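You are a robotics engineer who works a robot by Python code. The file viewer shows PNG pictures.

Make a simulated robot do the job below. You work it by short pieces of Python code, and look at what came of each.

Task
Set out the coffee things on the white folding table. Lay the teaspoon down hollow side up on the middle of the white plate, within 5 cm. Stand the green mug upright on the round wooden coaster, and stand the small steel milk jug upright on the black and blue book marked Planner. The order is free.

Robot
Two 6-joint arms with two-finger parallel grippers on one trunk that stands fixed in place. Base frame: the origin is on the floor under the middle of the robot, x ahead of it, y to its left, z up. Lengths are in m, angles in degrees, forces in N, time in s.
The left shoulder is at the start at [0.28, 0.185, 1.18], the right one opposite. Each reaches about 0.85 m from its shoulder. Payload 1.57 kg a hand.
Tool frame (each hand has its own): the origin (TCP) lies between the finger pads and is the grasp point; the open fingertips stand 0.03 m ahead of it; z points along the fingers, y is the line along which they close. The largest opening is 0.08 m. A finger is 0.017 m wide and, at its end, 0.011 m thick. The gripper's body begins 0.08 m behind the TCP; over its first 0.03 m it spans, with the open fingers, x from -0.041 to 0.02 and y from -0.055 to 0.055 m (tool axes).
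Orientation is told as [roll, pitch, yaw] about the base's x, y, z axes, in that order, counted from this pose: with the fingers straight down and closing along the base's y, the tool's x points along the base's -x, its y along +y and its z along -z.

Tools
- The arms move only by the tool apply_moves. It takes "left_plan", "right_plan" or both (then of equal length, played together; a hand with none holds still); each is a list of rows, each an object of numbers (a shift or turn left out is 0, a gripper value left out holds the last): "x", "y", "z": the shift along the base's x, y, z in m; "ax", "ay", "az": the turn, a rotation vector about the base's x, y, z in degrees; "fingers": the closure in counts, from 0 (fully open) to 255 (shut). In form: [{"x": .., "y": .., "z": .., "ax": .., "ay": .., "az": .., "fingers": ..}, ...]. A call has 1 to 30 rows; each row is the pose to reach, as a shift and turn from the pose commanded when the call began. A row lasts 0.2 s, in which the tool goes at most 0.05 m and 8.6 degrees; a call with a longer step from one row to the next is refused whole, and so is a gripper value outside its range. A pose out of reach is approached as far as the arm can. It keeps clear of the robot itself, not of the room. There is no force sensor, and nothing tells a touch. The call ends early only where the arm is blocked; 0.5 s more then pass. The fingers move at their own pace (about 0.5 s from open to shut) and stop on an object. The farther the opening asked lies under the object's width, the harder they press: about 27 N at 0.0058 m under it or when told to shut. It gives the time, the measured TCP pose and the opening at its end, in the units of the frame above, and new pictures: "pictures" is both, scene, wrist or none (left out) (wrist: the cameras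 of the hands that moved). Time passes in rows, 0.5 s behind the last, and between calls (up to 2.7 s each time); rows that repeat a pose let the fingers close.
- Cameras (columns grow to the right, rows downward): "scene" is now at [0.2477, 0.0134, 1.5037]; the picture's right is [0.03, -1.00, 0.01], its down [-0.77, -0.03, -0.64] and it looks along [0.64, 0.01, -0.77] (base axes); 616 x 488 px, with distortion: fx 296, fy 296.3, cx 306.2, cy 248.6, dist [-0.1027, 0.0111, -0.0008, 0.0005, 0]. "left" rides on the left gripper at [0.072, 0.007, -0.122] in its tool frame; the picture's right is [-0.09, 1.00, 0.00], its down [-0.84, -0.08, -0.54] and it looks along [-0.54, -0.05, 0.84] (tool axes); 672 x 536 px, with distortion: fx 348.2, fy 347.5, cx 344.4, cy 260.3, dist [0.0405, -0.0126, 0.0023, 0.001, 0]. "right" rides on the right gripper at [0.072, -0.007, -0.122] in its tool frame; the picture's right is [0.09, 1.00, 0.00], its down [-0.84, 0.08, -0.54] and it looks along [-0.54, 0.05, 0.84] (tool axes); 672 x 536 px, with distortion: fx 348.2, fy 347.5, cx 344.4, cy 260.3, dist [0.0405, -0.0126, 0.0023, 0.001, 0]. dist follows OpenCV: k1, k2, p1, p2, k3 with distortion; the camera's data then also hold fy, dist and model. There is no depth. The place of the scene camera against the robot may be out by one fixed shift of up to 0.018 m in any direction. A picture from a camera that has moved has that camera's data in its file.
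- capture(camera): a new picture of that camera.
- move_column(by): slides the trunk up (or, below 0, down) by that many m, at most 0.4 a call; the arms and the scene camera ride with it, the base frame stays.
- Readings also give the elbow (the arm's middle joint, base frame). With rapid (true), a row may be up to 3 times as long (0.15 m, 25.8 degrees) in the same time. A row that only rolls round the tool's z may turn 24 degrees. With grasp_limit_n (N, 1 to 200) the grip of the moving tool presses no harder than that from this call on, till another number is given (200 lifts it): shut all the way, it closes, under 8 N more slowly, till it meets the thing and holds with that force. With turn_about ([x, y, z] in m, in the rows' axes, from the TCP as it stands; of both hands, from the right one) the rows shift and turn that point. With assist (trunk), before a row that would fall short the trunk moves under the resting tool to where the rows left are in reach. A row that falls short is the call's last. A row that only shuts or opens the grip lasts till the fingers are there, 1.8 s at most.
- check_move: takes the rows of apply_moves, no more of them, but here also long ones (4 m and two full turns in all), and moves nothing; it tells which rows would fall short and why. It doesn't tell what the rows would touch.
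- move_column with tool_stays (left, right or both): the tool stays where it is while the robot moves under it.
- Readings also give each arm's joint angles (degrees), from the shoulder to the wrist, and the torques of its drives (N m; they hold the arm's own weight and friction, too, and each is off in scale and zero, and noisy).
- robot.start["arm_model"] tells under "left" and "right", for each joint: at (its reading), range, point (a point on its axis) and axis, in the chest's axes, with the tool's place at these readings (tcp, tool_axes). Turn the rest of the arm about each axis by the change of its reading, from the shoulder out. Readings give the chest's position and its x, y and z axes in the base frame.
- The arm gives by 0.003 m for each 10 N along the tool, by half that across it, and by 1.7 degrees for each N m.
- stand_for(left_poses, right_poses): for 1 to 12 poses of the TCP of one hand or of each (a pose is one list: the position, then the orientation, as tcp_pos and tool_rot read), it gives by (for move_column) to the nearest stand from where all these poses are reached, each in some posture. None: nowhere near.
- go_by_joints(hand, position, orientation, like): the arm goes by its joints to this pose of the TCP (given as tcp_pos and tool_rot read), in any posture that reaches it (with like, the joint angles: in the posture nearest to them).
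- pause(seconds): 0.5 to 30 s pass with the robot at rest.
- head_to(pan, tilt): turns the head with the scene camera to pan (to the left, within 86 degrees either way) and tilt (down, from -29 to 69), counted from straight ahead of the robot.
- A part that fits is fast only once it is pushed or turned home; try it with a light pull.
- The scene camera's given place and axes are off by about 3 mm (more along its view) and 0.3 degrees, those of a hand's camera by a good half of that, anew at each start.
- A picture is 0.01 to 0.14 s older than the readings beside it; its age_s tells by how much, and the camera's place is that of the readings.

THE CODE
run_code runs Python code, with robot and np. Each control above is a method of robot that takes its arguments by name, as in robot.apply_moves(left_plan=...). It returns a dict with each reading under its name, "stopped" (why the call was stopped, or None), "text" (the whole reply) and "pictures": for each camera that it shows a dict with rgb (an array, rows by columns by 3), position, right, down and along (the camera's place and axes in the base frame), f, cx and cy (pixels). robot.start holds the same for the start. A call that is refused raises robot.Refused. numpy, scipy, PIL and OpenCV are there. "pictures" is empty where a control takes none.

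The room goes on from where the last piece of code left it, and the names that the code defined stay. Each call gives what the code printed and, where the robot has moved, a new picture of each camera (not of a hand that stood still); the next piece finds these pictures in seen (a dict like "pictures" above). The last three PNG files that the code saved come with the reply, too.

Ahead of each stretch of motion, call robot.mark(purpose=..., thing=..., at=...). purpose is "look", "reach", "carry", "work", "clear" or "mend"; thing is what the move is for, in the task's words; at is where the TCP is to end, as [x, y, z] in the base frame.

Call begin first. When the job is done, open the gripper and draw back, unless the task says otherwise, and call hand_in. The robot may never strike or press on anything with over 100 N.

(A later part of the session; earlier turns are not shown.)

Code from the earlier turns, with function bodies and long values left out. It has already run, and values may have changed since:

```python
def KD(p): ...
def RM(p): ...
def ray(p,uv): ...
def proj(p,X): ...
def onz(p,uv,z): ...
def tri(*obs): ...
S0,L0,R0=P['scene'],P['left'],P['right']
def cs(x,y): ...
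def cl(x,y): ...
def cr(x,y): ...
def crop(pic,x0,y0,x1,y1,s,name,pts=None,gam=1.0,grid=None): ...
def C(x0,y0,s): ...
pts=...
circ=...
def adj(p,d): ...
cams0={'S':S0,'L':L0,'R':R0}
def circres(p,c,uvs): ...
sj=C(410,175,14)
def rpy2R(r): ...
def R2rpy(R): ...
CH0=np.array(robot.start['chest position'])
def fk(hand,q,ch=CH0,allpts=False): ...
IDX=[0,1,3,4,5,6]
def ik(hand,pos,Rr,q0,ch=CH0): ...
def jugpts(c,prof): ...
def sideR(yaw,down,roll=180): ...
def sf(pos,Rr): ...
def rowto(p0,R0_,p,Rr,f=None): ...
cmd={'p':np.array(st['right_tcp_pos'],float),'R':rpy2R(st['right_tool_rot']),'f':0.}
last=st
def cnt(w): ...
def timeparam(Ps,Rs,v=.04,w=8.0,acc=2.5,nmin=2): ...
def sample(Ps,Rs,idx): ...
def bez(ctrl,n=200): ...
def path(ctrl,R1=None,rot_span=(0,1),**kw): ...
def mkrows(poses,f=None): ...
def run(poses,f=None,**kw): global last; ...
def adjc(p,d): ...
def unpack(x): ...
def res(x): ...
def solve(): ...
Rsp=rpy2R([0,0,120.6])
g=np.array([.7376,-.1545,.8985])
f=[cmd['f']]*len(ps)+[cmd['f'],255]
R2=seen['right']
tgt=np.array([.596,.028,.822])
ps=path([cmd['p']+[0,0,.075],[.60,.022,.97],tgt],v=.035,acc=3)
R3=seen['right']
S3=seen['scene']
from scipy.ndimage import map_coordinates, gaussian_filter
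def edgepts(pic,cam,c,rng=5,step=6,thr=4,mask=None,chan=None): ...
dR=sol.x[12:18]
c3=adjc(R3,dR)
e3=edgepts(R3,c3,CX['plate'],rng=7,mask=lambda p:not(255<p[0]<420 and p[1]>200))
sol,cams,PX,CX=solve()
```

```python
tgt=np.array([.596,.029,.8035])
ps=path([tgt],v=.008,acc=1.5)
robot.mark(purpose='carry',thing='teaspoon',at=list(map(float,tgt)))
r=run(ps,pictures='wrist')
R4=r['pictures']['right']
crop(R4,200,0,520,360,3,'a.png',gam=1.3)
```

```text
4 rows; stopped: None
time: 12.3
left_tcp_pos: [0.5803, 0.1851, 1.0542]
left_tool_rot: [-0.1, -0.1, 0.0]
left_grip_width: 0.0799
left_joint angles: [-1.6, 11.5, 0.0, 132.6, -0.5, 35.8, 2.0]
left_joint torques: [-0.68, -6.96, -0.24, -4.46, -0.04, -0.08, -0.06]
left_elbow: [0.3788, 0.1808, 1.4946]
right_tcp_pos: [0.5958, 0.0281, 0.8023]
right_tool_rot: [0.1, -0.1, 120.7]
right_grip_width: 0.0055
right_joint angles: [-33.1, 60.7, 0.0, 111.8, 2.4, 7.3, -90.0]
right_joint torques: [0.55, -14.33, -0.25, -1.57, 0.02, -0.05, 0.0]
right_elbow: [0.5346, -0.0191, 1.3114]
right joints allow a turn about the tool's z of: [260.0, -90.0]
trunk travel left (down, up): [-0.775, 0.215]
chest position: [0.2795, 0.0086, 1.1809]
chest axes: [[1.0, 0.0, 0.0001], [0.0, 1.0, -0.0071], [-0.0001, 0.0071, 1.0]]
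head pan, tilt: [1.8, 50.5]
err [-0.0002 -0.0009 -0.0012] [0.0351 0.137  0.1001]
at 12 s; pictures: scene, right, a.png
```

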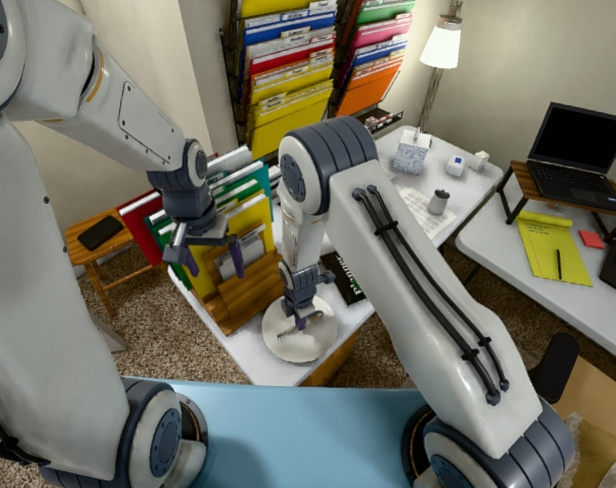

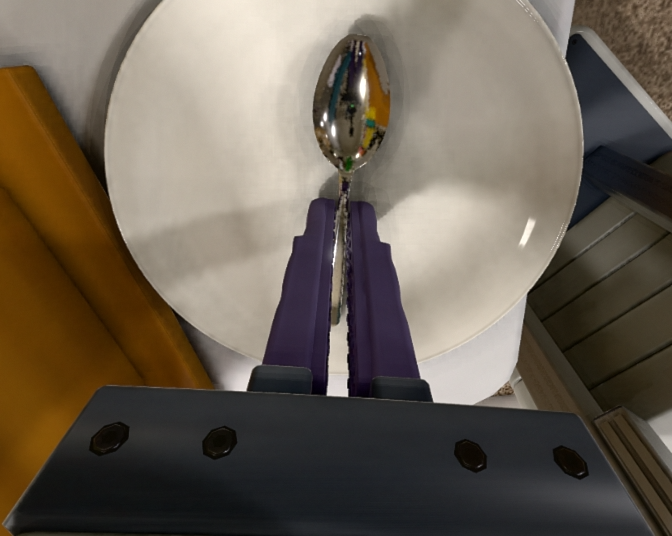

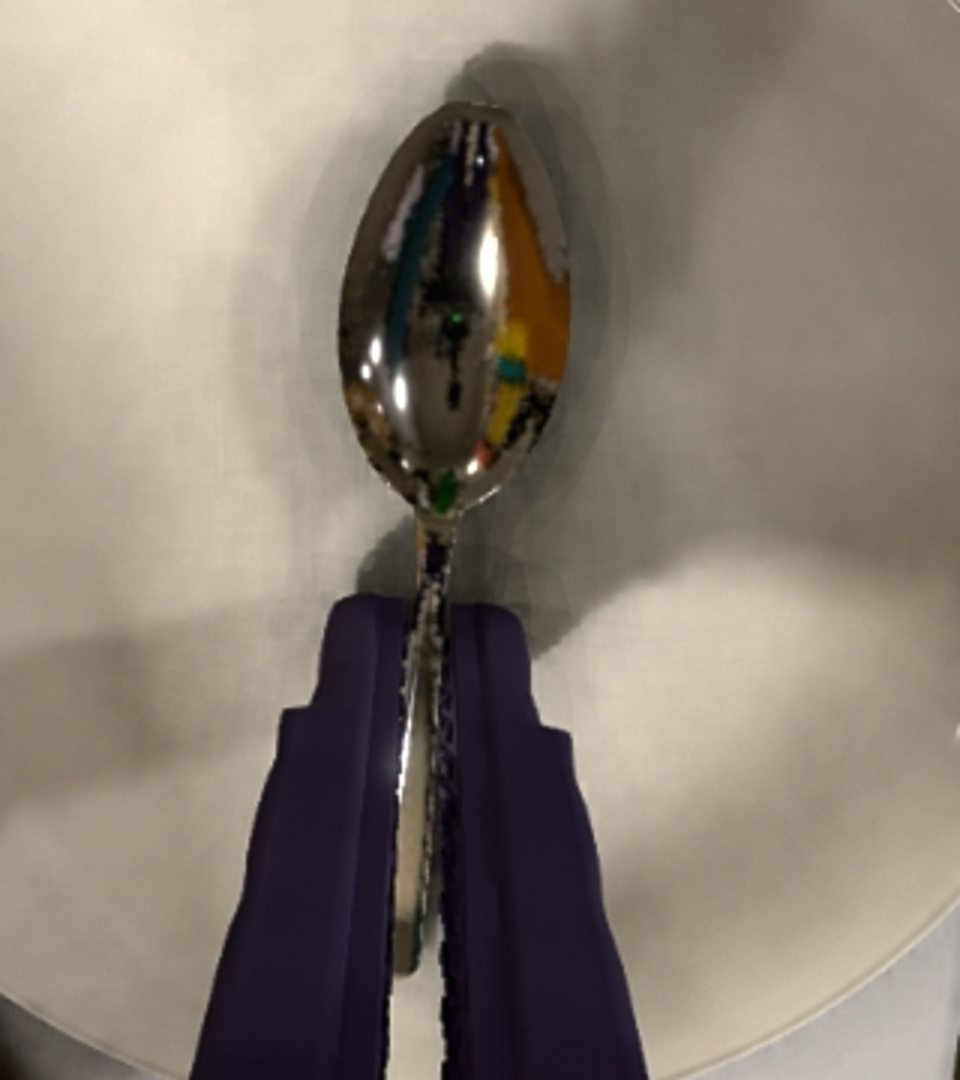

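```python
p=cmd['p'].copy(); p[2]-=.002
robot.mark(purpose='clear',thing='teaspoon',at=[.598,.025,.86])
Rk=cmd['R']
ps=[(p,Rk),(p,Rk),(p,Rk)]+[(p+[dx,-dx*1.5,dz],Rk) for dx,dz in[(0,.006),(0,.022),(.001,.043),(.003,.058)]]
r=run(ps,f=[255]+[cnt(.028)]*6)
```

```text
7 rows; stopped: None
time: 14.3
left_tcp_pos: [0.5802, 0.1851, 1.0542]
left_tool_rot: [-0.1, -0.1, 0.1]
left_grip_width: 0.0799
left_joint angles: [-1.5, 11.6, 0.0, 132.6, -0.5, 35.8, 2.0]
left_joint torques: [-0.61, -7.27, -0.31, -4.39, -0.07, -0.11, -0.04]
left_elbow: [0.3816, 0.1807, 1.4933]
right_tcp_pos: [0.5999, 0.0222, 0.8595]
right_tool_rot: [0.0, 0.1, 120.6]
right_grip_width: 0.0284
right_joint angles: [-32.1, 50.9, 0.0, 116.2, 1.0, 12.7, -89.5]
right_joint torques: [0.27, -14.08, -0.25, -1.94, -0.13, 0.11, 0.08]
right_elbow: [0.5148, -0.0374, 1.3595]
right joints allow a turn about the tool's z of: [260.0, -80.0]
trunk travel left (down, up): [-0.775, 0.215]
chest position: [0.2794, 0.0086, 1.1809]
chest axes: [[1.0, 0.0, 0.0002], [0.0, 1.0, -0.0071], [-0.0002, 0.0071, 1.0]]
head pan, tilt: [1.8, 50.5]
err [ 0.0009 -0.0023  0.    ] [-0.0861 -0.0509 -0.    ]
at 14 s; pictures: scene, right
```

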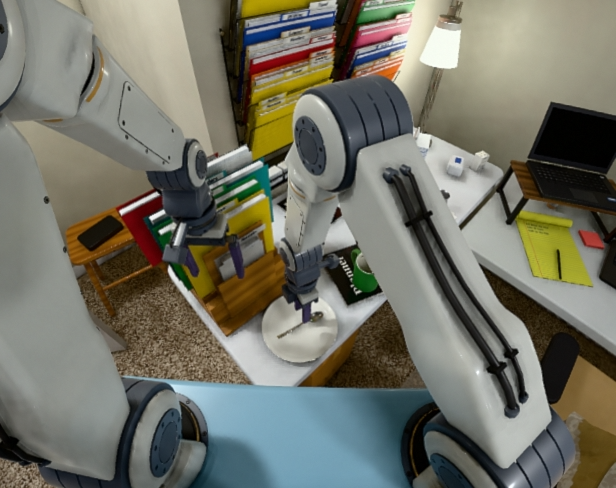

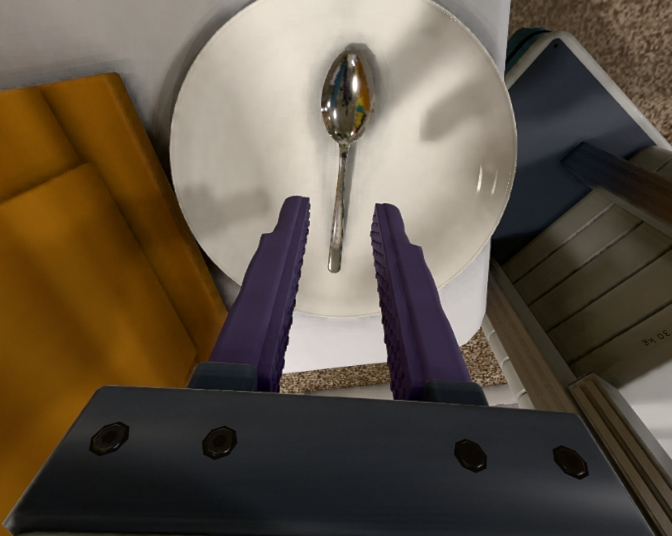

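```python
R5=seen['right']; dR=sol.x[12:18]; c5=adjc(R5,dR)
sa,sb_=onz(c5,(334,272),.772),onz(c5,(353,44),.778)
print('spoon ends',sa,sb_,'mid off',(sa+sb_)[:2]/2-CX['plate'][:2])
hd=onz(cams['R2'],(194.5,176),.85)-CX['mug'][:3]; print('handle dir',np.degrees(np.arctan2(hd[1],hd[0])),hd)
ang=np.radians(32); MUG=CX['mug'][:3].copy(); uh=np.array([np.cos(ang),np.sin(ang),0])
gm=MUG-.038*uh; gm[2]=.867
Rm=rpy2R([0,0,122])
pre=gm+[0,0,.055]
ps=path([cmd['p']+[.015,-.03,.08],[.69,-.15,.985],pre],Rm,v=.04,acc=2.5)
for p,_ in ps: print(p, round(np.linalg.norm(p[:2]-MUG[:2]),3))
print(robot.check_move(right_plan=mkrows(ps))['text'])
robot.mark(purpose='reach',thing='green mug',at=list(map(float,gm)))
r=run(ps)
```

```text
spoon ends [0.5604 0.0859 0.772 ] [ 0.6338 -0.0341  0.778 ] mid off [ 0.0025 -0.003 ]
handle dir 27.76702518717837 [ 0.0636  0.0335 -0.0219]
[0.6004 0.0217 0.8661] 0.225
[0.6058 0.0111 0.8841] 0.213
[ 0.6172 -0.0109  0.9078] 0.189
[ 0.6314 -0.038   0.927 ] 0.159
[ 0.647  -0.0674  0.941 ] 0.127
[ 0.6635 -0.0983  0.9495] 0.095
[ 0.6806 -0.13    0.9512] 0.064
[ 0.6965 -0.1588  0.9422] 0.042
[ 0.7047 -0.1728  0.9282] 0.038
[ 0.7066 -0.1759  0.922 ] 0.038
every row is in reach
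10 rows; stopped: None
time: 16.6
left_tcp_pos: [0.5803, 0.185, 1.0543]
left_tool_rot: [-0.1, -0.1, 0.0]
left_grip_width: 0.0799
left_joint angles: [-1.5, 11.5, 0.0, 132.6, -0.5, 35.8, 2.0]
left_joint torques: [-0.71, -6.58, -0.2, -4.54, -0.08, -0.06, -0.02]
left_elbow: [0.3794, 0.1841, 1.4916]
right_tcp_pos: [0.7056, -0.1765, 0.9227]
right_tool_rot: [0.2, 0.2, 122.3]
right_grip_width: 0.0284
right_joint angles: [-0.3, 45.3, 0.0, 106.8, 0.4, 28.0, -122.3]
right_joint torques: [-0.11, -13.89, -0.26, -3.19, -0.12, -0.08, 0.08]
right_elbow: [0.54, -0.1851, 1.3863]
right joints allow a turn about the tool's z of: [290.0, -50.0]
trunk travel left (down, up): [-0.775, 0.215]
chest position: [0.2794, 0.0085, 1.1809]
chest axes: [[1.0, 0.0, 0.0001], [0.0, 1.0, -0.007], [-0.0001, 0.007, 1.0]]
head pan, tilt: [1.8, 50.5]
err [-0.001  -0.0006  0.0007] [-0.2758  0.0629  0.2997]
at 17 s; pictures: scene, right
```

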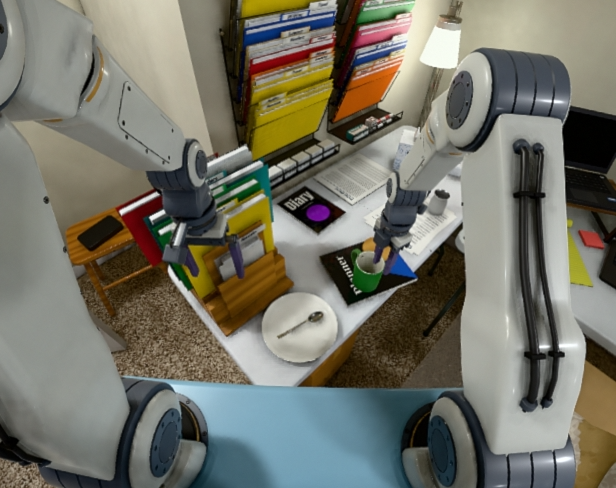

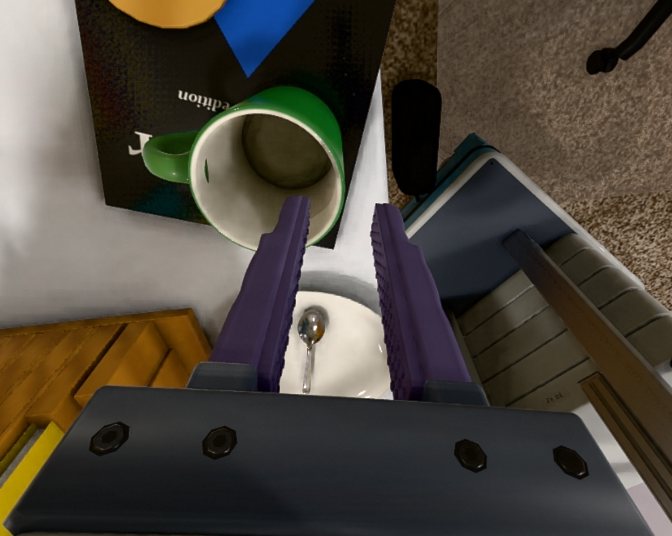

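```python
R6=seen['right']; c6=adjc(R6,dR)
t=np.linspace(0,2*np.pi,60)
ring=lambda c,r:np.c_[c[0]+r*np.cos(t),c[1]+r*np.sin(t),np.full_like(t,c[2])]
crop(R6,130,70,370,270,5,'a.png',pts=np.r_[proj(c6,ring(MUG,.038)),proj(c6,[[gm[0],gm[1],.872]])],gam=.8)
print('armrest',tri((c6,(415,135)),(cams['R'],(410,42))))
```

```text
armrest (array([ 0.4682, -0.1686,  0.1286]), [0.0125, 0.0125])
at 17 s; pictures: a.png
```

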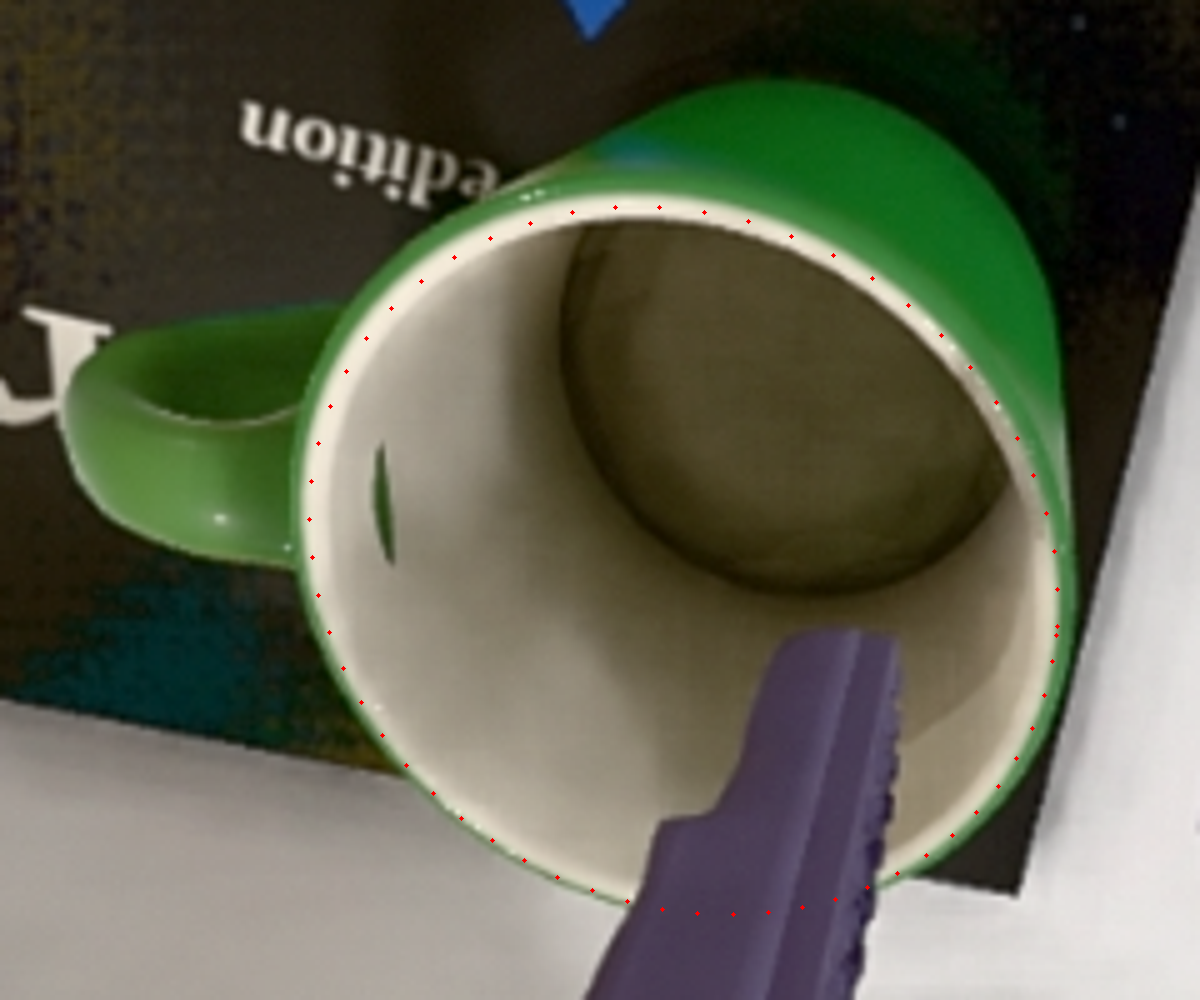

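```python
g=gm+.0005*uh+[.001,0,0]
ps=path([g],v=.02,acc=2)
robot.mark(purpose='reach',thing='green mug',at=list(map(float,g)))
f=[cmd['f']]*len(ps)+[cmd['f'],255]
ps=ps+[ps[-1]]*2
r=run(ps,f=f,grasp_limit_n=200)
```

```text
7 rows; stopped: None
time: 18.5
left_tcp_pos: [0.5802, 0.1851, 1.0543]
left_tool_rot: [-0.1, -0.1, 0.1]
left_grip_width: 0.0799
left_joint angles: [-1.5, 11.6, 0.0, 132.6, -0.5, 35.8, 2.0]
left_joint torques: [-0.65, -6.6, -0.27, -4.4, -0.04, -0.11, -0.05]
left_elbow: [0.381, 0.1823, 1.4946]
right_tcp_pos: [0.7077, -0.1766, 0.8683]
right_tool_rot: [-0.1, 0.4, 122.1]
right_grip_width: 0.0057
right_joint angles: [-0.3, 53.4, 0.0, 104.7, 0.6, 21.7, -122.5]
right_joint torques: [0.75, -14.6, -0.23, -2.27, -0.05, -0.02, 0.06]
right_elbow: [0.5643, -0.1835, 1.3475]
right joints allow a turn about the tool's z of: [290.0, -50.0]
trunk travel left (down, up): [-0.775, 0.215]
chest position: [0.2793, 0.0085, 1.181]
chest axes: [[1.0, 0.0, 0.0002], [0.0, 1.0, -0.007], [-0.0002, 0.007, 1.0]]
head pan, tilt: [1.8, 50.5]
err [-0.0003 -0.001   0.0013] [-0.286  -0.297   0.1003]
at 19 s; pictures: scene, right
```

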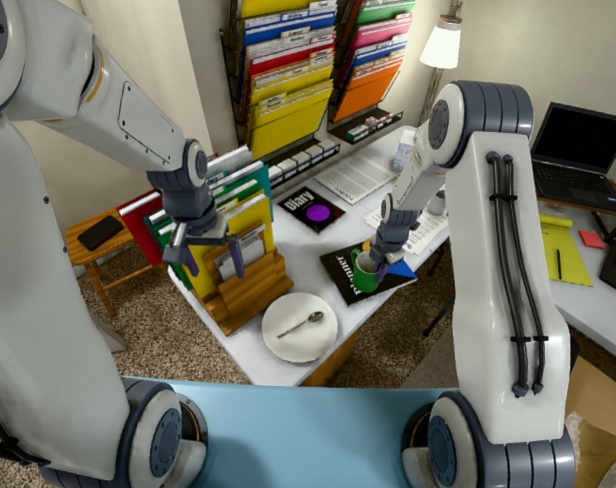

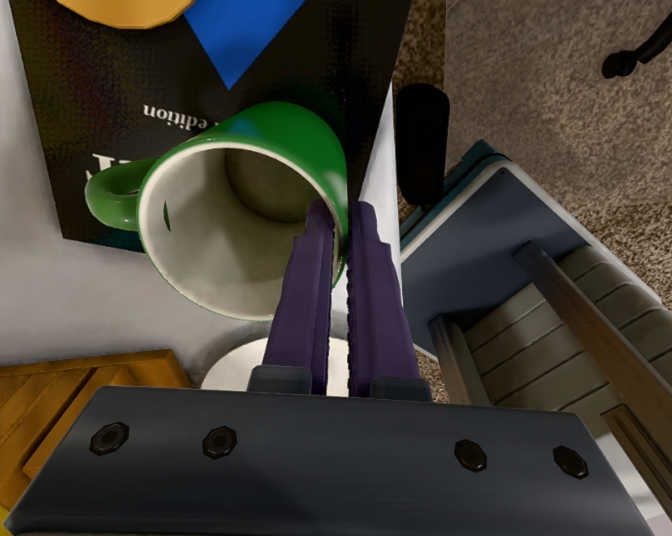

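```python
R7=seen['right']; c7=adjc(R7,dR); tcp7=np.array(last['right_tcp_pos']); tR7=rpy2R(last['right_tool_rot'])
CO=CX['coaster'][:3].copy()
place=tcp7+np.r_[CO[:2]-MUG[:2],CO[2]-PX['apex'][2]]
print(place)
pre=place+[0,0,.016]
ps=path([cmd['p']+[0,0,.055],[pre[0]-.015,pre[1]+.006,pre[2]+.03],pre],v=.025,acc=2.5)
for p,_ in ps: print(p)
print(robot.check_move(right_plan=mkrows(ps+[(place,Rm)]))['text'])
robot.mark(purpose='carry',thing='green mug',at=list(map(float,place)))
r=run(ps)
```

```text
[ 0.8323 -0.2309  0.8756]
[ 0.7083 -0.1757  0.8714]
[ 0.712  -0.1774  0.8837]
[ 0.7252 -0.1834  0.8982]
[ 0.7434 -0.1915  0.9068]
[ 0.7629 -0.2002  0.911 ]
[ 0.7827 -0.2091  0.9117]
[ 0.8024 -0.2179  0.9092]
[ 0.8204 -0.2258  0.9027]
[ 0.83   -0.2299  0.8951]
[ 0.8323 -0.2309  0.8916]
every row is in reach
10 rows; stopped: None
time: 21.1
left_tcp_pos: [0.5804, 0.185, 1.0542]
left_tool_rot: [-0.1, -0.1, 0.0]
left_grip_width: 0.0799
left_joint angles: [-1.5, 11.5, 0.0, 132.6, -0.5, 35.8, 2.0]
left_joint torques: [-0.68, -6.7, -0.23, -4.47, -0.05, -0.06, -0.04]
left_elbow: [0.3842, 0.1807, 1.4951]
right_tcp_pos: [0.8307, -0.2322, 0.89]
right_tool_rot: [0.1, 0.2, 122.2]
right_grip_width: 0.0056
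right_joint angles: [5.7, 65.9, 0.0, 66.3, 0.4, 47.9, -128.1]
right_joint torques: [-0.19, -19.5, -0.31, -5.58, 0.01, -0.04, 0.08]
right_elbow: [0.5948, -0.2152, 1.2812]
right joints allow a turn about the tool's z of: [300.0, -40.0]
trunk travel left (down, up): [-0.775, 0.215]
chest position: [0.2796, 0.0084, 1.1808]
chest axes: [[1.0, 0.0, 0.0], [0.0, 1.0, -0.007], [0.0, 0.007, 1.0]]
head pan, tilt: [1.8, 50.5]
err [-0.0016 -0.0013 -0.0016] [-0.2226 -0.0216  0.1998]
at 21 s; pictures: scene, right
```

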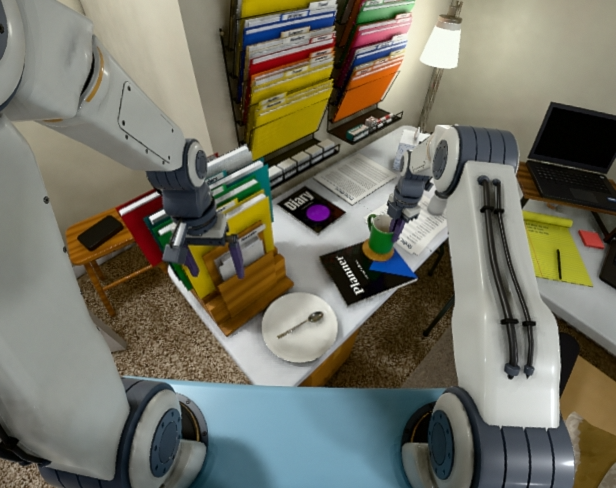

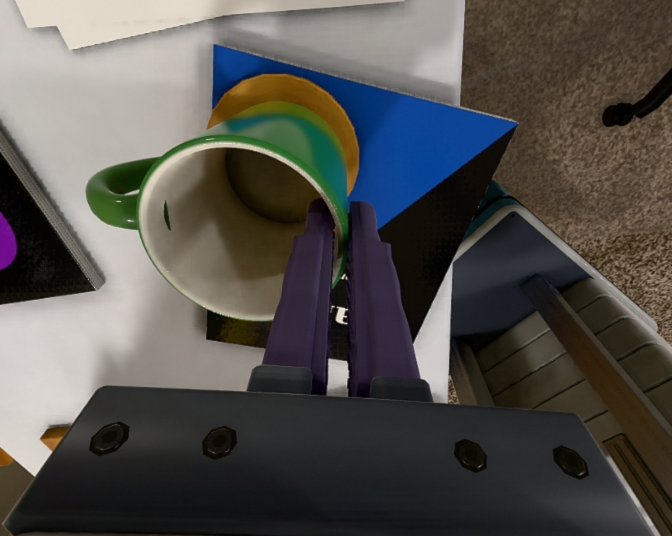

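```python
R8=seen['right']; c8=adjc(R8,dR)
cams0['R8']=R8; cams0['R6']=R6; cams0['R7']=R7
e8=edgepts(R8,c8,CX['coaster'],rng=5,step=8,mask=lambda p:(p[1]<118 and p[0]>212) or (p[0]>352 and p[1]<180))
e6=edgepts(R6,c6,CX['coaster'],rng=3,step=8)
e7=edgepts(R7,c7,CX['coaster'],rng=3,step=8)
e2=edgepts(R2,cams['R2'],CX['coaster'],rng=3,step=8)
circ['coaster'][0].update(R8=e8,R6=e6,R7=e7,R2=e2)
pts['bfar']['R8']=(214,44); pts['bright']['R8']=(516,123); pts['bleft']['R8']=(206.5,339)
pts['apex']['R6']=(247.5,77.5); pts['apex']['R7']=(228.5,89.5); pts['bnear']['R6']=(333.5,249); pts['bleft']['R6']=(105.5,204.5); pts['bleft']['R7']=(62,238)
crop(R8,190,30,390,220,5,'a.png',pts=e8+[(214,44)])
crop(R7,40,0,260,250,4,'b.png',pts=e7+[(228.5,89.5),(62,238)],gam=.7)
sol,cams,PX,CX=solve()
```

```text
[[ 0.0073 -0.0045  0.0014 -0.0032 -0.0013 -0.002 ]
 [ 0.0006  0.001  -0.0009  0.001   0.0005 -0.0002]
 [-0.0002  0.0002  0.0022 -0.0025  0.0067 -0.0012]]
0.746610955378632
bnear [ 0.6584 -0.1008  0.7759]
bright [ 0.7589 -0.3178  0.7757]
bfar [ 0.9303 -0.2395  0.7755]
pap1 [ 0.8515 -0.3423  0.767 ]
pap2 [ 1.0189 -0.1815  0.7671]
pap3 [ 0.9954 -0.184   0.7671]
wood [0.7304 0.0532 0.7626]
hend [ 0.7036 -0.0964  0.8712]
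P [ 0.6937 -0.129   0.7759]
apex [ 0.7853 -0.1741  0.7759]
bleft [ 0.8304 -0.0216  0.7762]
tip [ 0.7751 -0.2157  0.88  ]
neck [ 0.7517 -0.176   0.8795]
mug [ 0.7391 -0.156   0.872   0.0379]
coaster [ 0.8644 -0.2102  0.782   0.0499]
plate [0.5947 0.0287 0.7825 0.0998]
at 21 s; pictures: a.png, b.png
```

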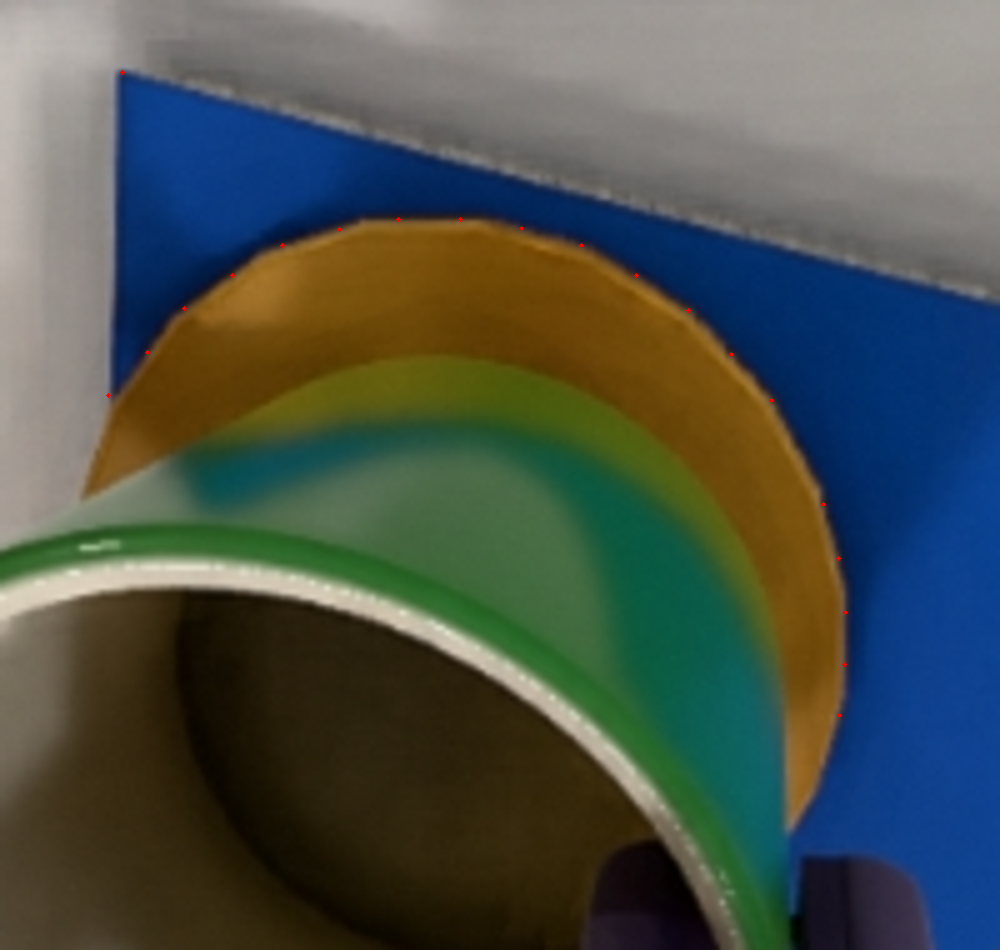

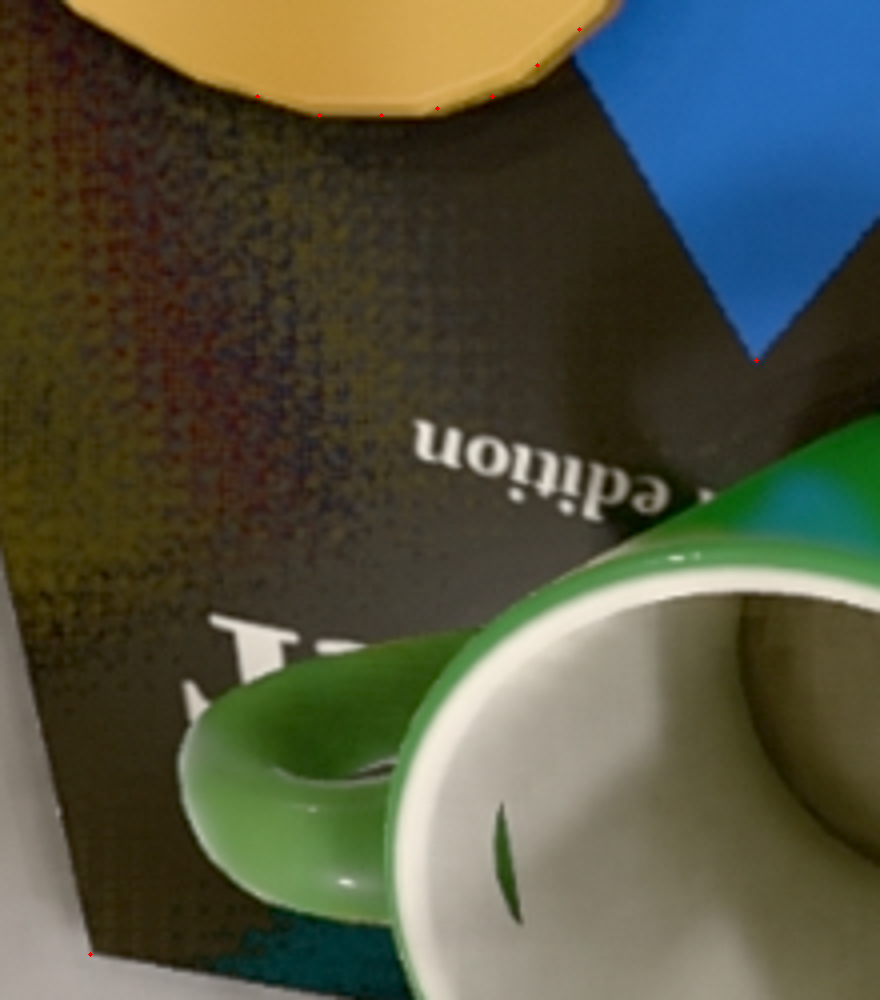

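```python
tgt=np.array([.834,-.230,.8738])
ps=path([tgt],v=.007,acc=1.5)
robot.mark(purpose='carry',thing='green mug',at=list(map(float,tgt)))
r=run(ps)
```

```text
5 rows; stopped: None
time: 22.4
left_tcp_pos: [0.5802, 0.1851, 1.0543]
left_tool_rot: [-0.1, -0.1, 0.0]
left_grip_width: 0.0799
left_joint angles: [-1.5, 11.6, 0.0, 132.6, -0.5, 35.8, 2.0]
left_joint torques: [-0.65, -6.51, -0.24, -4.39, -0.05, -0.13, -0.05]
left_elbow: [0.3835, 0.179, 1.4966]
right_tcp_pos: [0.833, -0.2309, 0.8755]
right_tool_rot: [-0.4, 0.0, 122.3]
right_grip_width: 0.0056
right_joint angles: [5.7, 68.0, 0.0, 65.1, 0.9, 46.6, -128.5]
right_joint torques: [-0.03, -18.57, -0.33, -4.53, -0.15, -0.22, 0.13]
right_elbow: [0.5913, -0.2185, 1.2703]
right joints allow a turn about the tool's z of: [300.0, -40.0]
trunk travel left (down, up): [-0.775, 0.215]
chest position: [0.2793, 0.0085, 1.181]
chest axes: [[1.0, 0.0, 0.0002], [0.0, 1.0, -0.007], [-0.0002, 0.007, 1.0]]
head pan, tilt: [1.8, 50.5]
err [-0.001  -0.0009  0.0017] [ 0.2129 -0.3387  0.3   ]
at 22 s; pictures: scene, right
```

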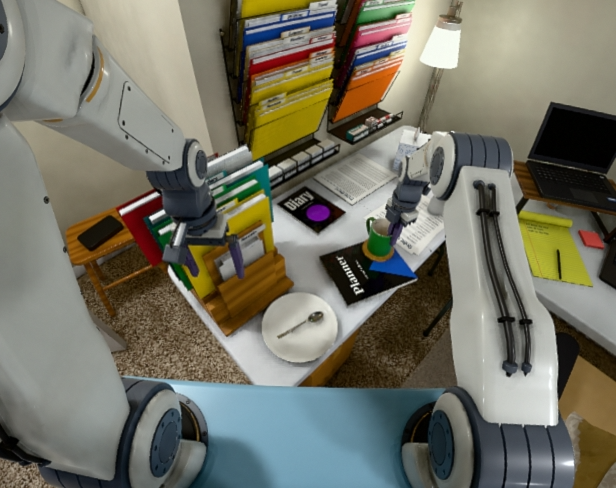

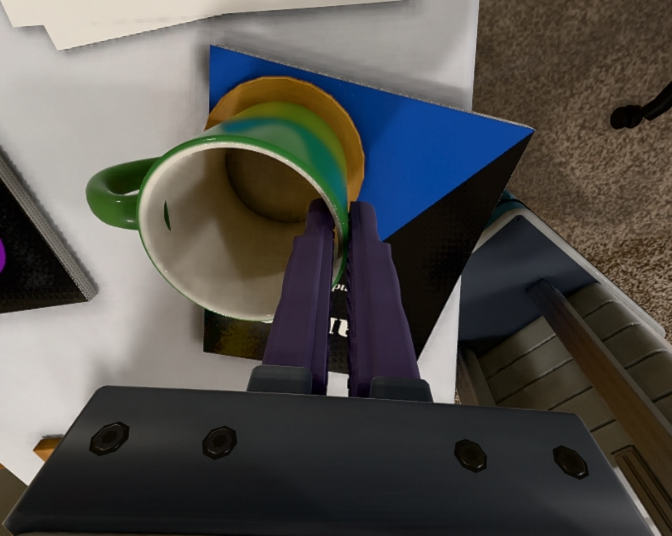

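```python
dS,dR=sol.x[:6].copy(),sol.x[12:18].copy()
print('strut',tri((cams['R3'],(610.7,394.3)),(adjc(R5,dR),(595,375)),(cams['R6'],(591,372)),(cams['R1'],(628,348))))
print('strut foot',tri((cams['R3'],(594,143)),(adjc(R5,dR),(584,142)),(cams['R6'],(520,229)),(cams['R1'],(540,215))))
Sx=adj(S3,dS)
for uv in [(456,242),(500,192),(570,322),(616,355)]: print('desk',onz(Sx,uv,.765))
print('armrest',onz(Sx,(555,365),.68))
for z in[.765,.767]:
    print('jug',onz(cams['S'],sj(355,497),z),onz(cams['R'],C(225,365,14)(410,340),z),onz(cams['L'],C(0,390,10)(322,255),z))
JUG=np.array([1.071,-.456,.81])
q=np.array(last['right_joint angles'])
def trace(poses,q,ch,show=1):
    for i,(p,Rr) in enumerate(poses):
        q,e,ea=ik('right',p+[0,-.004,-.002],Rr,q,ch)
        _,_,Pj=fk('right',q,ch,True)
        if i%show==0 or i==len(poses)-1: print(p,np.round(q[IDX]),round(e,1),round(ea,1),'wrist',np.round(Pj[5],3),'elb',np.round(Pj[3],2))
    return q
for yaw,down in [(-8,12),(-10,14),(-12,14)]:
  Rj=sideR(yaw,down)
  for dz in[-.24,-.28]:
    print(yaw,down,dz)
    trace([(JUG-b*Rj[:,2],Rj) for b in(.012,.005)],[22,80,0,30,110,15,-70],CH0+[0,0,dz])
```

```text
strut (array([ 1.562 , -0.305 ,  1.5441]), [0.0898, 0.064, 0.0896, 0.05])
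strut foot (array([ 0.1171, -0.1777,  0.2221]), [0.0051, 0.0004, 0.0025, 0.003])
desk [ 0.916  -0.4919  0.765 ]
desk [ 1.2007 -0.7724  0.765 ]
desk [ 0.6153 -0.7669  0.765 ]
desk [ 0.5087 -0.8687  0.765 ]
armrest [ 0.5171 -0.7303  0.68  ]
jug [ 1.073  -0.4567  0.765 ] [ 1.0725 -0.4546  0.765 ] [ 1.0694 -0.4573  0.765 ]
jug [ 1.0708 -0.4555  0.767 ] [ 1.0697 -0.4541  0.767 ] [ 1.0667 -0.4542  0.767 ]
-8 12 -0.24
[ 1.0594 -0.4544  0.8125] [ 23.  84.  30. 125.  19.  50.] 0.0 0.0 wrist [ 0.841 -0.428  0.857] elb [ 0.58 -0.32  0.94]
[ 1.0662 -0.4553  0.811 ] [23. 92. 13. 99. 15. 78.] 0.2 0.0 wrist [ 0.848 -0.428  0.856] elb [ 0.58 -0.31  0.9 ]
-8 12 -0.28
[ 1.0594 -0.4544  0.8125] [ 23.  78.  34. 122.  18.  53.] 0.0 0.0 wrist [ 0.841 -0.428  0.857] elb [ 0.58 -0.32  0.93]
[ 1.0662 -0.4553  0.811 ] [ 23.  82.  26. 109.  16.  67.] 0.0 0.0 wrist [ 0.848 -0.429  0.856] elb [ 0.58 -0.31  0.91]
-10 14 -0.24
[ 1.0595 -0.454   0.8129] [ 23.  82.  31. 126.  15.  50.] 0.0 0.0 wrist [ 0.845 -0.42   0.865] elb [ 0.58 -0.31  0.95]
[ 1.0662 -0.4552  0.8112] [ 23.  88.  19. 103.  12.  73.] 0.0 0.0 wrist [ 0.851 -0.421  0.864] elb [ 0.58 -0.31  0.92]
-10 14 -0.28
[ 1.0595 -0.454   0.8129] [ 23.  77.  35. 121.  14.  55.] 0.0 0.0 wrist [ 0.845 -0.42   0.865] elb [ 0.58 -0.31  0.94]
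[ 1.0662 -0.4552  0.8112] [ 23.  81.  27. 105.  13.  72.] 0.0 0.0 wrist [ 0.851 -0.421  0.864] elb [ 0.58 -0.31  0.92]
-12 14 -0.24
[ 1.0596 -0.4536  0.8129] [ 22.  82.  33. 136.  14.  40.] 0.0 0.0 wrist [ 0.846 -0.412  0.865] elb [ 0.59 -0.31  0.95]
[ 1.0663 -0.455   0.8112] [ 22.  86.  23. 118.  11.  59.] 0.0 0.0 wrist [ 0.853 -0.414  0.864] elb [ 0.59 -0.31  0.93]
-12 14 -0.28
[ 1.0596 -0.4536  0.8129] [ 22.  76.  36. 131.  13.  46.] 0.0 0.0 wrist [ 0.846 -0.412  0.865] elb [ 0.58 -0.31  0.94]
[ 1.0663 -0.455   0.8112] [ 22.  80.  29. 115.  10.  62.] 0.0 0.0 wrist [ 0.853 -0.414  0.864] elb [ 0.59 -0.31  0.92]
at 22 s; pictures: none, as the robot has not moved
```

```python
Rj=sideR(-10,14)
P1=JUG-.12*Rj[:,2]+[0,0,.005]
print(P1,R2rpy(Rj))
MUG2=np.array([.8644,-.2102,.878])
def handpts(p,Rr,w=.08):
    L_=[]
    for sy in(1,-1):
        for z in(.03,0,-.04,-.08):
            for sx in(.01,-.01): L_.append([sx,sy*(w/2+.011+(.03-z)*.1),z])
        for z in(-.08,-.11):
            for x in(-.041,.02): L_.append([x,sy*.06,z])
    for a in np.linspace(0,2*np.pi,9)[:-1]:
        for z in(-.13,-.17,-.225): L_.append([.048*np.cos(a),.048*np.sin(a),z])
    for sx in(.05,.1):
        for sy in(-.03,.02):
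            for z in(-.1,-.15): L_.append([sx,sy,z])
    return p+np.array(L_)@Rr.T
def cyl(Pts,c,r,top):
    d=np.maximum(np.linalg.norm(Pts[:,:2]-c[:2],axis=1)-r,0); h=np.maximum(Pts[:,2]-top,0)
    return np.hypot(d,h).min()
ret=np.array([.836,-.275,.965])
qa,_,_=ik('right',ret+[0,-.004,-.002],Rm,last['right_joint angles'])
qb,e,ea=ik('right',P1+[0,-.004,-.002],Rj,[25,90,0,45,-30,-35,-150])
print(qa,qb,e,ea)
for s in np.linspace(0,1,11):
    p,Rr=fk('right',qa+(qb-qa)*s); H=handpts(p,Rr)
    print(round(s,1),p,'mug',round(cyl(H,MUG2,.04,.878),3),'jug',round(cyl(H,JUG,.03,.85),3),'zmin',round(H[:,2].min(),3))
for dz in [-.09,-.18,-.27]:
    qb=trace([(P1,Rj)],qb,CH0+[0,0,dz])
```

```text
[ 0.9563 -0.4358  0.844 ] [  0.  76. 170.]
[   9.6446   59.2788    0.       63.7674   -0.0054   56.9565 -131.6214] [  25.2191   93.3652    0.       54.7228  -20.8736  -45.5413 -168.8155] 3.3306690738754696e-13 1.8870221969465877e-14
0.0 [ 0.836 -0.279  0.963] mug 0.055 jug 0.254 zmin 0.933
0.1 [ 0.8636 -0.3062  0.9356] mug 0.044 jug 0.21 zmin 0.901
0.2 [ 0.8886 -0.3323  0.9123] mug 0.067 jug 0.171 zmin 0.874
0.3 [ 0.9107 -0.3566  0.8928] mug 0.089 jug 0.137 zmin 0.853
0.4 [ 0.9294 -0.3785  0.8769] mug 0.078 jug 0.109 zmin 0.837
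0.5 [ 0.9446 -0.3974  0.8645] mug 0.077 jug 0.087 zmin 0.825
0.6 [ 0.9559 -0.413   0.8551] mug 0.079 jug 0.071 zmin 0.818
0.7 [ 0.9629 -0.425   0.8485] mug 0.083 jug 0.061 zmin 0.815
0.8 [ 0.9655 -0.4334  0.8443] mug 0.093 jug 0.057 zmin 0.816
0.9 [ 0.9634 -0.4382  0.8423] mug 0.103 jug 0.059 zmin 0.819
1.0 [ 0.9563 -0.4398  0.842 ] mug 0.111 jug 0.066 zmin 0.822
[ 0.9563 -0.4358  0.844 ] [  25.   77.   71.  -21.  -46. -169.] 0.0 0.0 wrist [ 0.741 -0.402  0.896] elb [ 0.58 -0.32  1.13]
[ 0.9563 -0.4358  0.844 ] [  25.   64.   80.  -22.  -42. -167.] 0.0 0.0 wrist [ 0.741 -0.402  0.896] elb [ 0.56 -0.32  1.11]
[ 0.9563 -0.4358  0.844 ] [  25.   53.   84.  -27.  -35. -161.] 0.0 0.0 wrist [ 0.741 -0.402  0.896] elb [ 0.54 -0.3   1.08]
at 22 s; pictures: none, as the robot has not moved
```

```python
p=cmd['p'].copy()+[0,0,.001]
ret=np.array([.838,-.28,.965])
ps=path([p+[0,0,.07],p+[0,0,.095],ret],v=.03,acc=2)
ps=[(p,Rm)]*2+ps
f=[cnt(.028) if q_[2]<.935 else 0 for q_,_ in ps]
for (q_,_),fi in zip(ps,f): print(q_,fi)
robot.mark(purpose='clear',thing='green mug',at=list(map(float,ret)))
r=run(ps,f=f)
```

```text
[ 0.834  -0.23    0.8748] 165.75
[ 0.834  -0.23    0.8748] 165.75
[ 0.834  -0.23    0.8801] 165.75
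[ 0.834  -0.2301  0.899 ] 165.75
[ 0.8341 -0.2312  0.9241] 165.75
[ 0.8345 -0.2366  0.9485] 0
[ 0.836  -0.2551  0.9641] 0
[ 0.8375 -0.2738  0.9655] 0
[ 0.838 -0.28   0.965] 0
9 rows; stopped: None
time: 24.7
left_tcp_pos: [0.5802, 0.1851, 1.0542]
left_tool_rot: [-0.1, -0.1, 0.1]
left_grip_width: 0.0799
left_joint angles: [-1.5, 11.5, 0.0, 132.6, -0.4, 35.8, 1.9]
left_joint torques: [-0.72, -6.96, -0.25, -4.49, -0.08, -0.1, -0.03]
left_elbow: [0.3812, 0.1807, 1.4944]
right_tcp_pos: [0.8398, -0.2798, 0.9654]
right_tool_rot: [0.0, 0.2, 122.2]
right_grip_width: 0.0797
right_joint angles: [10.4, 60.3, 0.0, 62.1, 0.4, 57.7, -132.9]
right_joint torques: [0.27, -17.65, -0.25, -5.26, -0.12, 0.09, 0.05]
right_elbow: [0.5811, -0.2417, 1.3113]
right joints allow a turn about the tool's z of: [300.0, -40.0]
trunk travel left (down, up): [-0.775, 0.215]
chest position: [0.2794, 0.0085, 1.1809]
chest axes: [[1.0, 0.0001, 0.0001], [-0.0001, 1.0, -0.007], [-0.0001, 0.007, 1.0]]
head pan, tilt: [1.8, 50.5]
err [0.0018 0.0002 0.0004] [-0.1694 -0.1063  0.2   ]
at 25 s; pictures: scene, right
```

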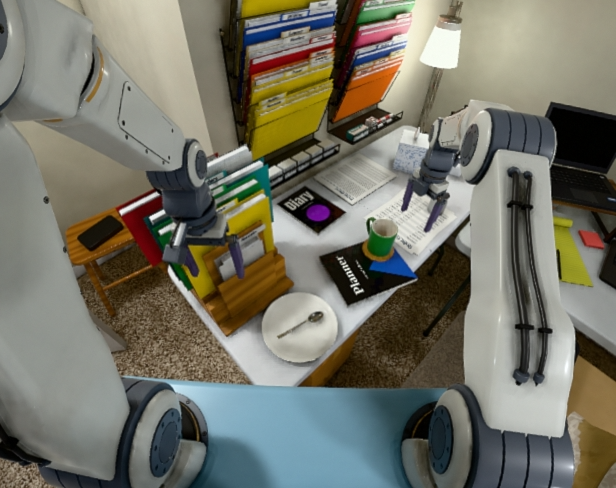

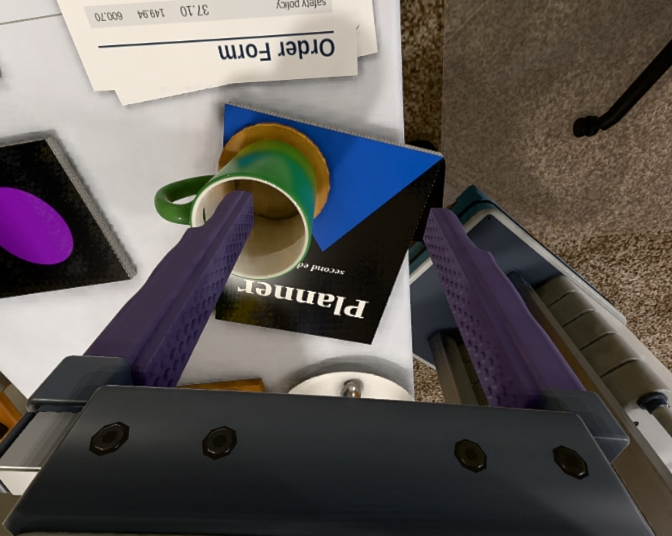

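```python
R9=seen['right']
Rp=sideR(-5,14)
P1=JUG-.12*Rp[:,2]+[0,0,.007]
qa=np.array(last['right_joint angles'])
qb,e,ea=ik('right',P1+[0,-.004,-.002],Rp,[25,90,0,45,-30,-35,-150]); print(P1,qb,e,ea)
ok=True
for s in np.linspace(0,1,11):
    p,Rr=fk('right',qa+(qb-qa)*s); H=handpts(p,Rr)
    a_,b_,c_=cyl(H,MUG2,.04,.878),cyl(H,JUG,.03,.85),H[:,2].min()
    print(round(s,1),p,round(a_,3),round(b_,3),round(c_,3)); ok&=(a_>.03 and b_>.04 and c_>.8)
if ok:
    robot.mark(purpose='reach',thing='milk jug',at=list(map(float,JUG-.012*Rj[:,2])))
    r=robot.go_by_joints(hand='right',position=list(map(float,P1)),orientation=list(map(float,R2rpy(Rp))),like=list(map(float,qb)))
    last=r; cmd['p'],cmd['R']=P1.copy(),Rp
    print(r['stopped'],r['text'])
```

```text
[ 0.955  -0.4459  0.846 ] [  28.2876   94.6417    0.       50.6504  -32.7847  -45.0489 -161.481 ] 2.482534153247273e-13 3.457392880669482e-14
0.0 [ 0.8384 -0.2856  0.9606] 0.053 0.248 0.93
0.1 [ 0.8656 -0.3196  0.934 ] 0.052 0.198 0.9
0.2 [ 0.8903 -0.3516  0.9119] 0.085 0.155 0.875
0.3 [ 0.912  -0.3805  0.8938] 0.097 0.118 0.855
0.4 [ 0.9306 -0.4053  0.8794] 0.094 0.088 0.841
0.5 [ 0.9456 -0.4255  0.8681] 0.099 0.066 0.831
0.6 [ 0.9567 -0.4405  0.8595] 0.102 0.051 0.824
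0.7 [ 0.9636 -0.4502  0.8531] 0.108 0.044 0.821
0.8 [ 0.9658 -0.4548  0.8486] 0.117 0.045 0.821
0.9 [ 0.9631 -0.4545  0.8456] 0.125 0.052 0.823
1.0 [ 0.955  -0.4499  0.844 ] 0.131 0.067 0.824
None time: 28.2
left_tcp_pos: [0.5802, 0.1851, 1.0542]
left_tool_rot: [-0.1, -0.1, 0.0]
left_grip_width: 0.0799
left_joint angles: [-1.5, 11.5, 0.0, 132.6, -0.4, 35.8, 1.9]
left_joint torques: [-0.61, -7.11, -0.3, -4.46, -0.05, -0.09, -0.07]
left_elbow: [0.3814, 0.1812, 1.4948]
right_tcp_pos: [0.9539, -0.4455, 0.8459]
right_tool_rot: [-0.7, 76.0, 174.0]
right_grip_width: 0.0797
right_joint angles: [28.4, 95.3, 0.0, 49.8, -33.1, -44.9, -160.6]
right_joint torques: [0.51, -18.43, -0.27, -4.77, 0.11, -0.92, 0.09]
right_elbow: [0.5659, -0.3392, 1.1142]
trunk travel left (down, up): [-0.775, 0.215]
chest position: [0.2794, 0.0084, 1.1809]
chest axes: [[1.0, 0.0, 0.0001], [0.0, 1.0, -0.0069], [-0.0001, 0.0069, 1.0]]
head pan, tilt: [1.8, 50.5]
at 28 s; pictures: scene, right
```

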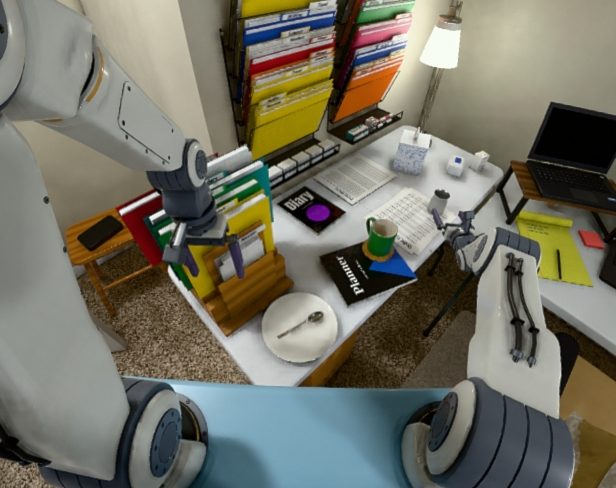

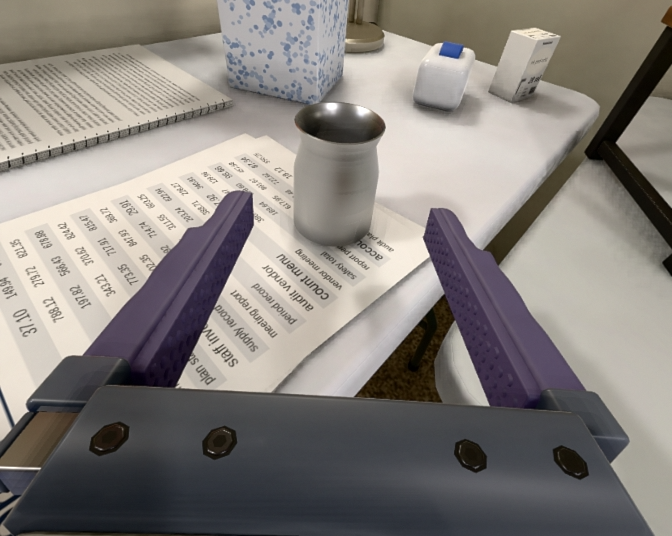

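```python
R10=seen['right']; S10=seen['scene']; c10=adjc(R10,dR)
la=C(0,390,10)
cams0['R10']=R10
circ['jugrim']=({'S':[sj(*p) for p in [(345,240),(380,198),(470,203),(550,250),(563,295),(520,337),(440,333),(370,292)]],
   'L':[la(*p) for p in [(10,618),(80,648),(140,700),(160,735),(120,772),(40,782)]],
   'R10':[(295,119),(304,107.5),(320,103),(340,102.5),(362,107),(378,116),(385.5,128),(378,138.5),(360,143),(340,143),(318,139),(301,130)]},[1.071,-.456,.847,.026])
sol,cams,PX,CX=solve()
dS,dR=sol.x[:6].copy(),sol.x[12:18].copy(); c10=adjc(R10,dR)
jr=CX['jugrim']
def rings(c,prof):
    return np.concatenate([ring([c[0],c[1],z],r_) for z,r_ in prof])
crop(R10,270,90,410,260,6,'a.png',pts=proj(c10,rings(jr,[(jr[2],jr[3]),(.767,.027),(.79,.028),(.82,.027)])))
crop(R10,270,90,410,260,6,'b.png',gam=.8)
```

```text
[[ 0.0085 -0.006  -0.0008 -0.0012  0.0004 -0.0016]
 [ 0.0003  0.0002  0.0008  0.0022  0.0018  0.0009]
 [-0.0002 -0.0011  0.0048 -0.0015  0.0069 -0.0011]]
0.7433661701816804
bnear [ 0.6583 -0.1007  0.7727]
bright [ 0.7587 -0.3178  0.7726]
bfar [ 0.9303 -0.2394  0.7723]
pap1 [ 0.8518 -0.3422  0.7633]
pap2 [ 1.0191 -0.1813  0.7634]
pap3 [ 0.9956 -0.1838  0.7633]
wood [0.7304 0.0534 0.7595]
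hend [ 0.7036 -0.0964  0.8684]
P [ 0.6936 -0.1289  0.7728]
apex [ 0.7853 -0.1741  0.7728]
bleft [ 0.8303 -0.0215  0.773 ]
tip [ 0.775  -0.2157  0.877 ]
neck [ 0.7516 -0.1759  0.8766]
mug [ 0.739  -0.156   0.8691  0.0379]
coaster [ 0.8644 -0.2101  0.7788  0.0499]
plate [0.5946 0.0288 0.7795 0.0999]
jugrim [ 1.0674 -0.4522  0.844   0.0276]
at 28 s; pictures: a.png, b.png
```

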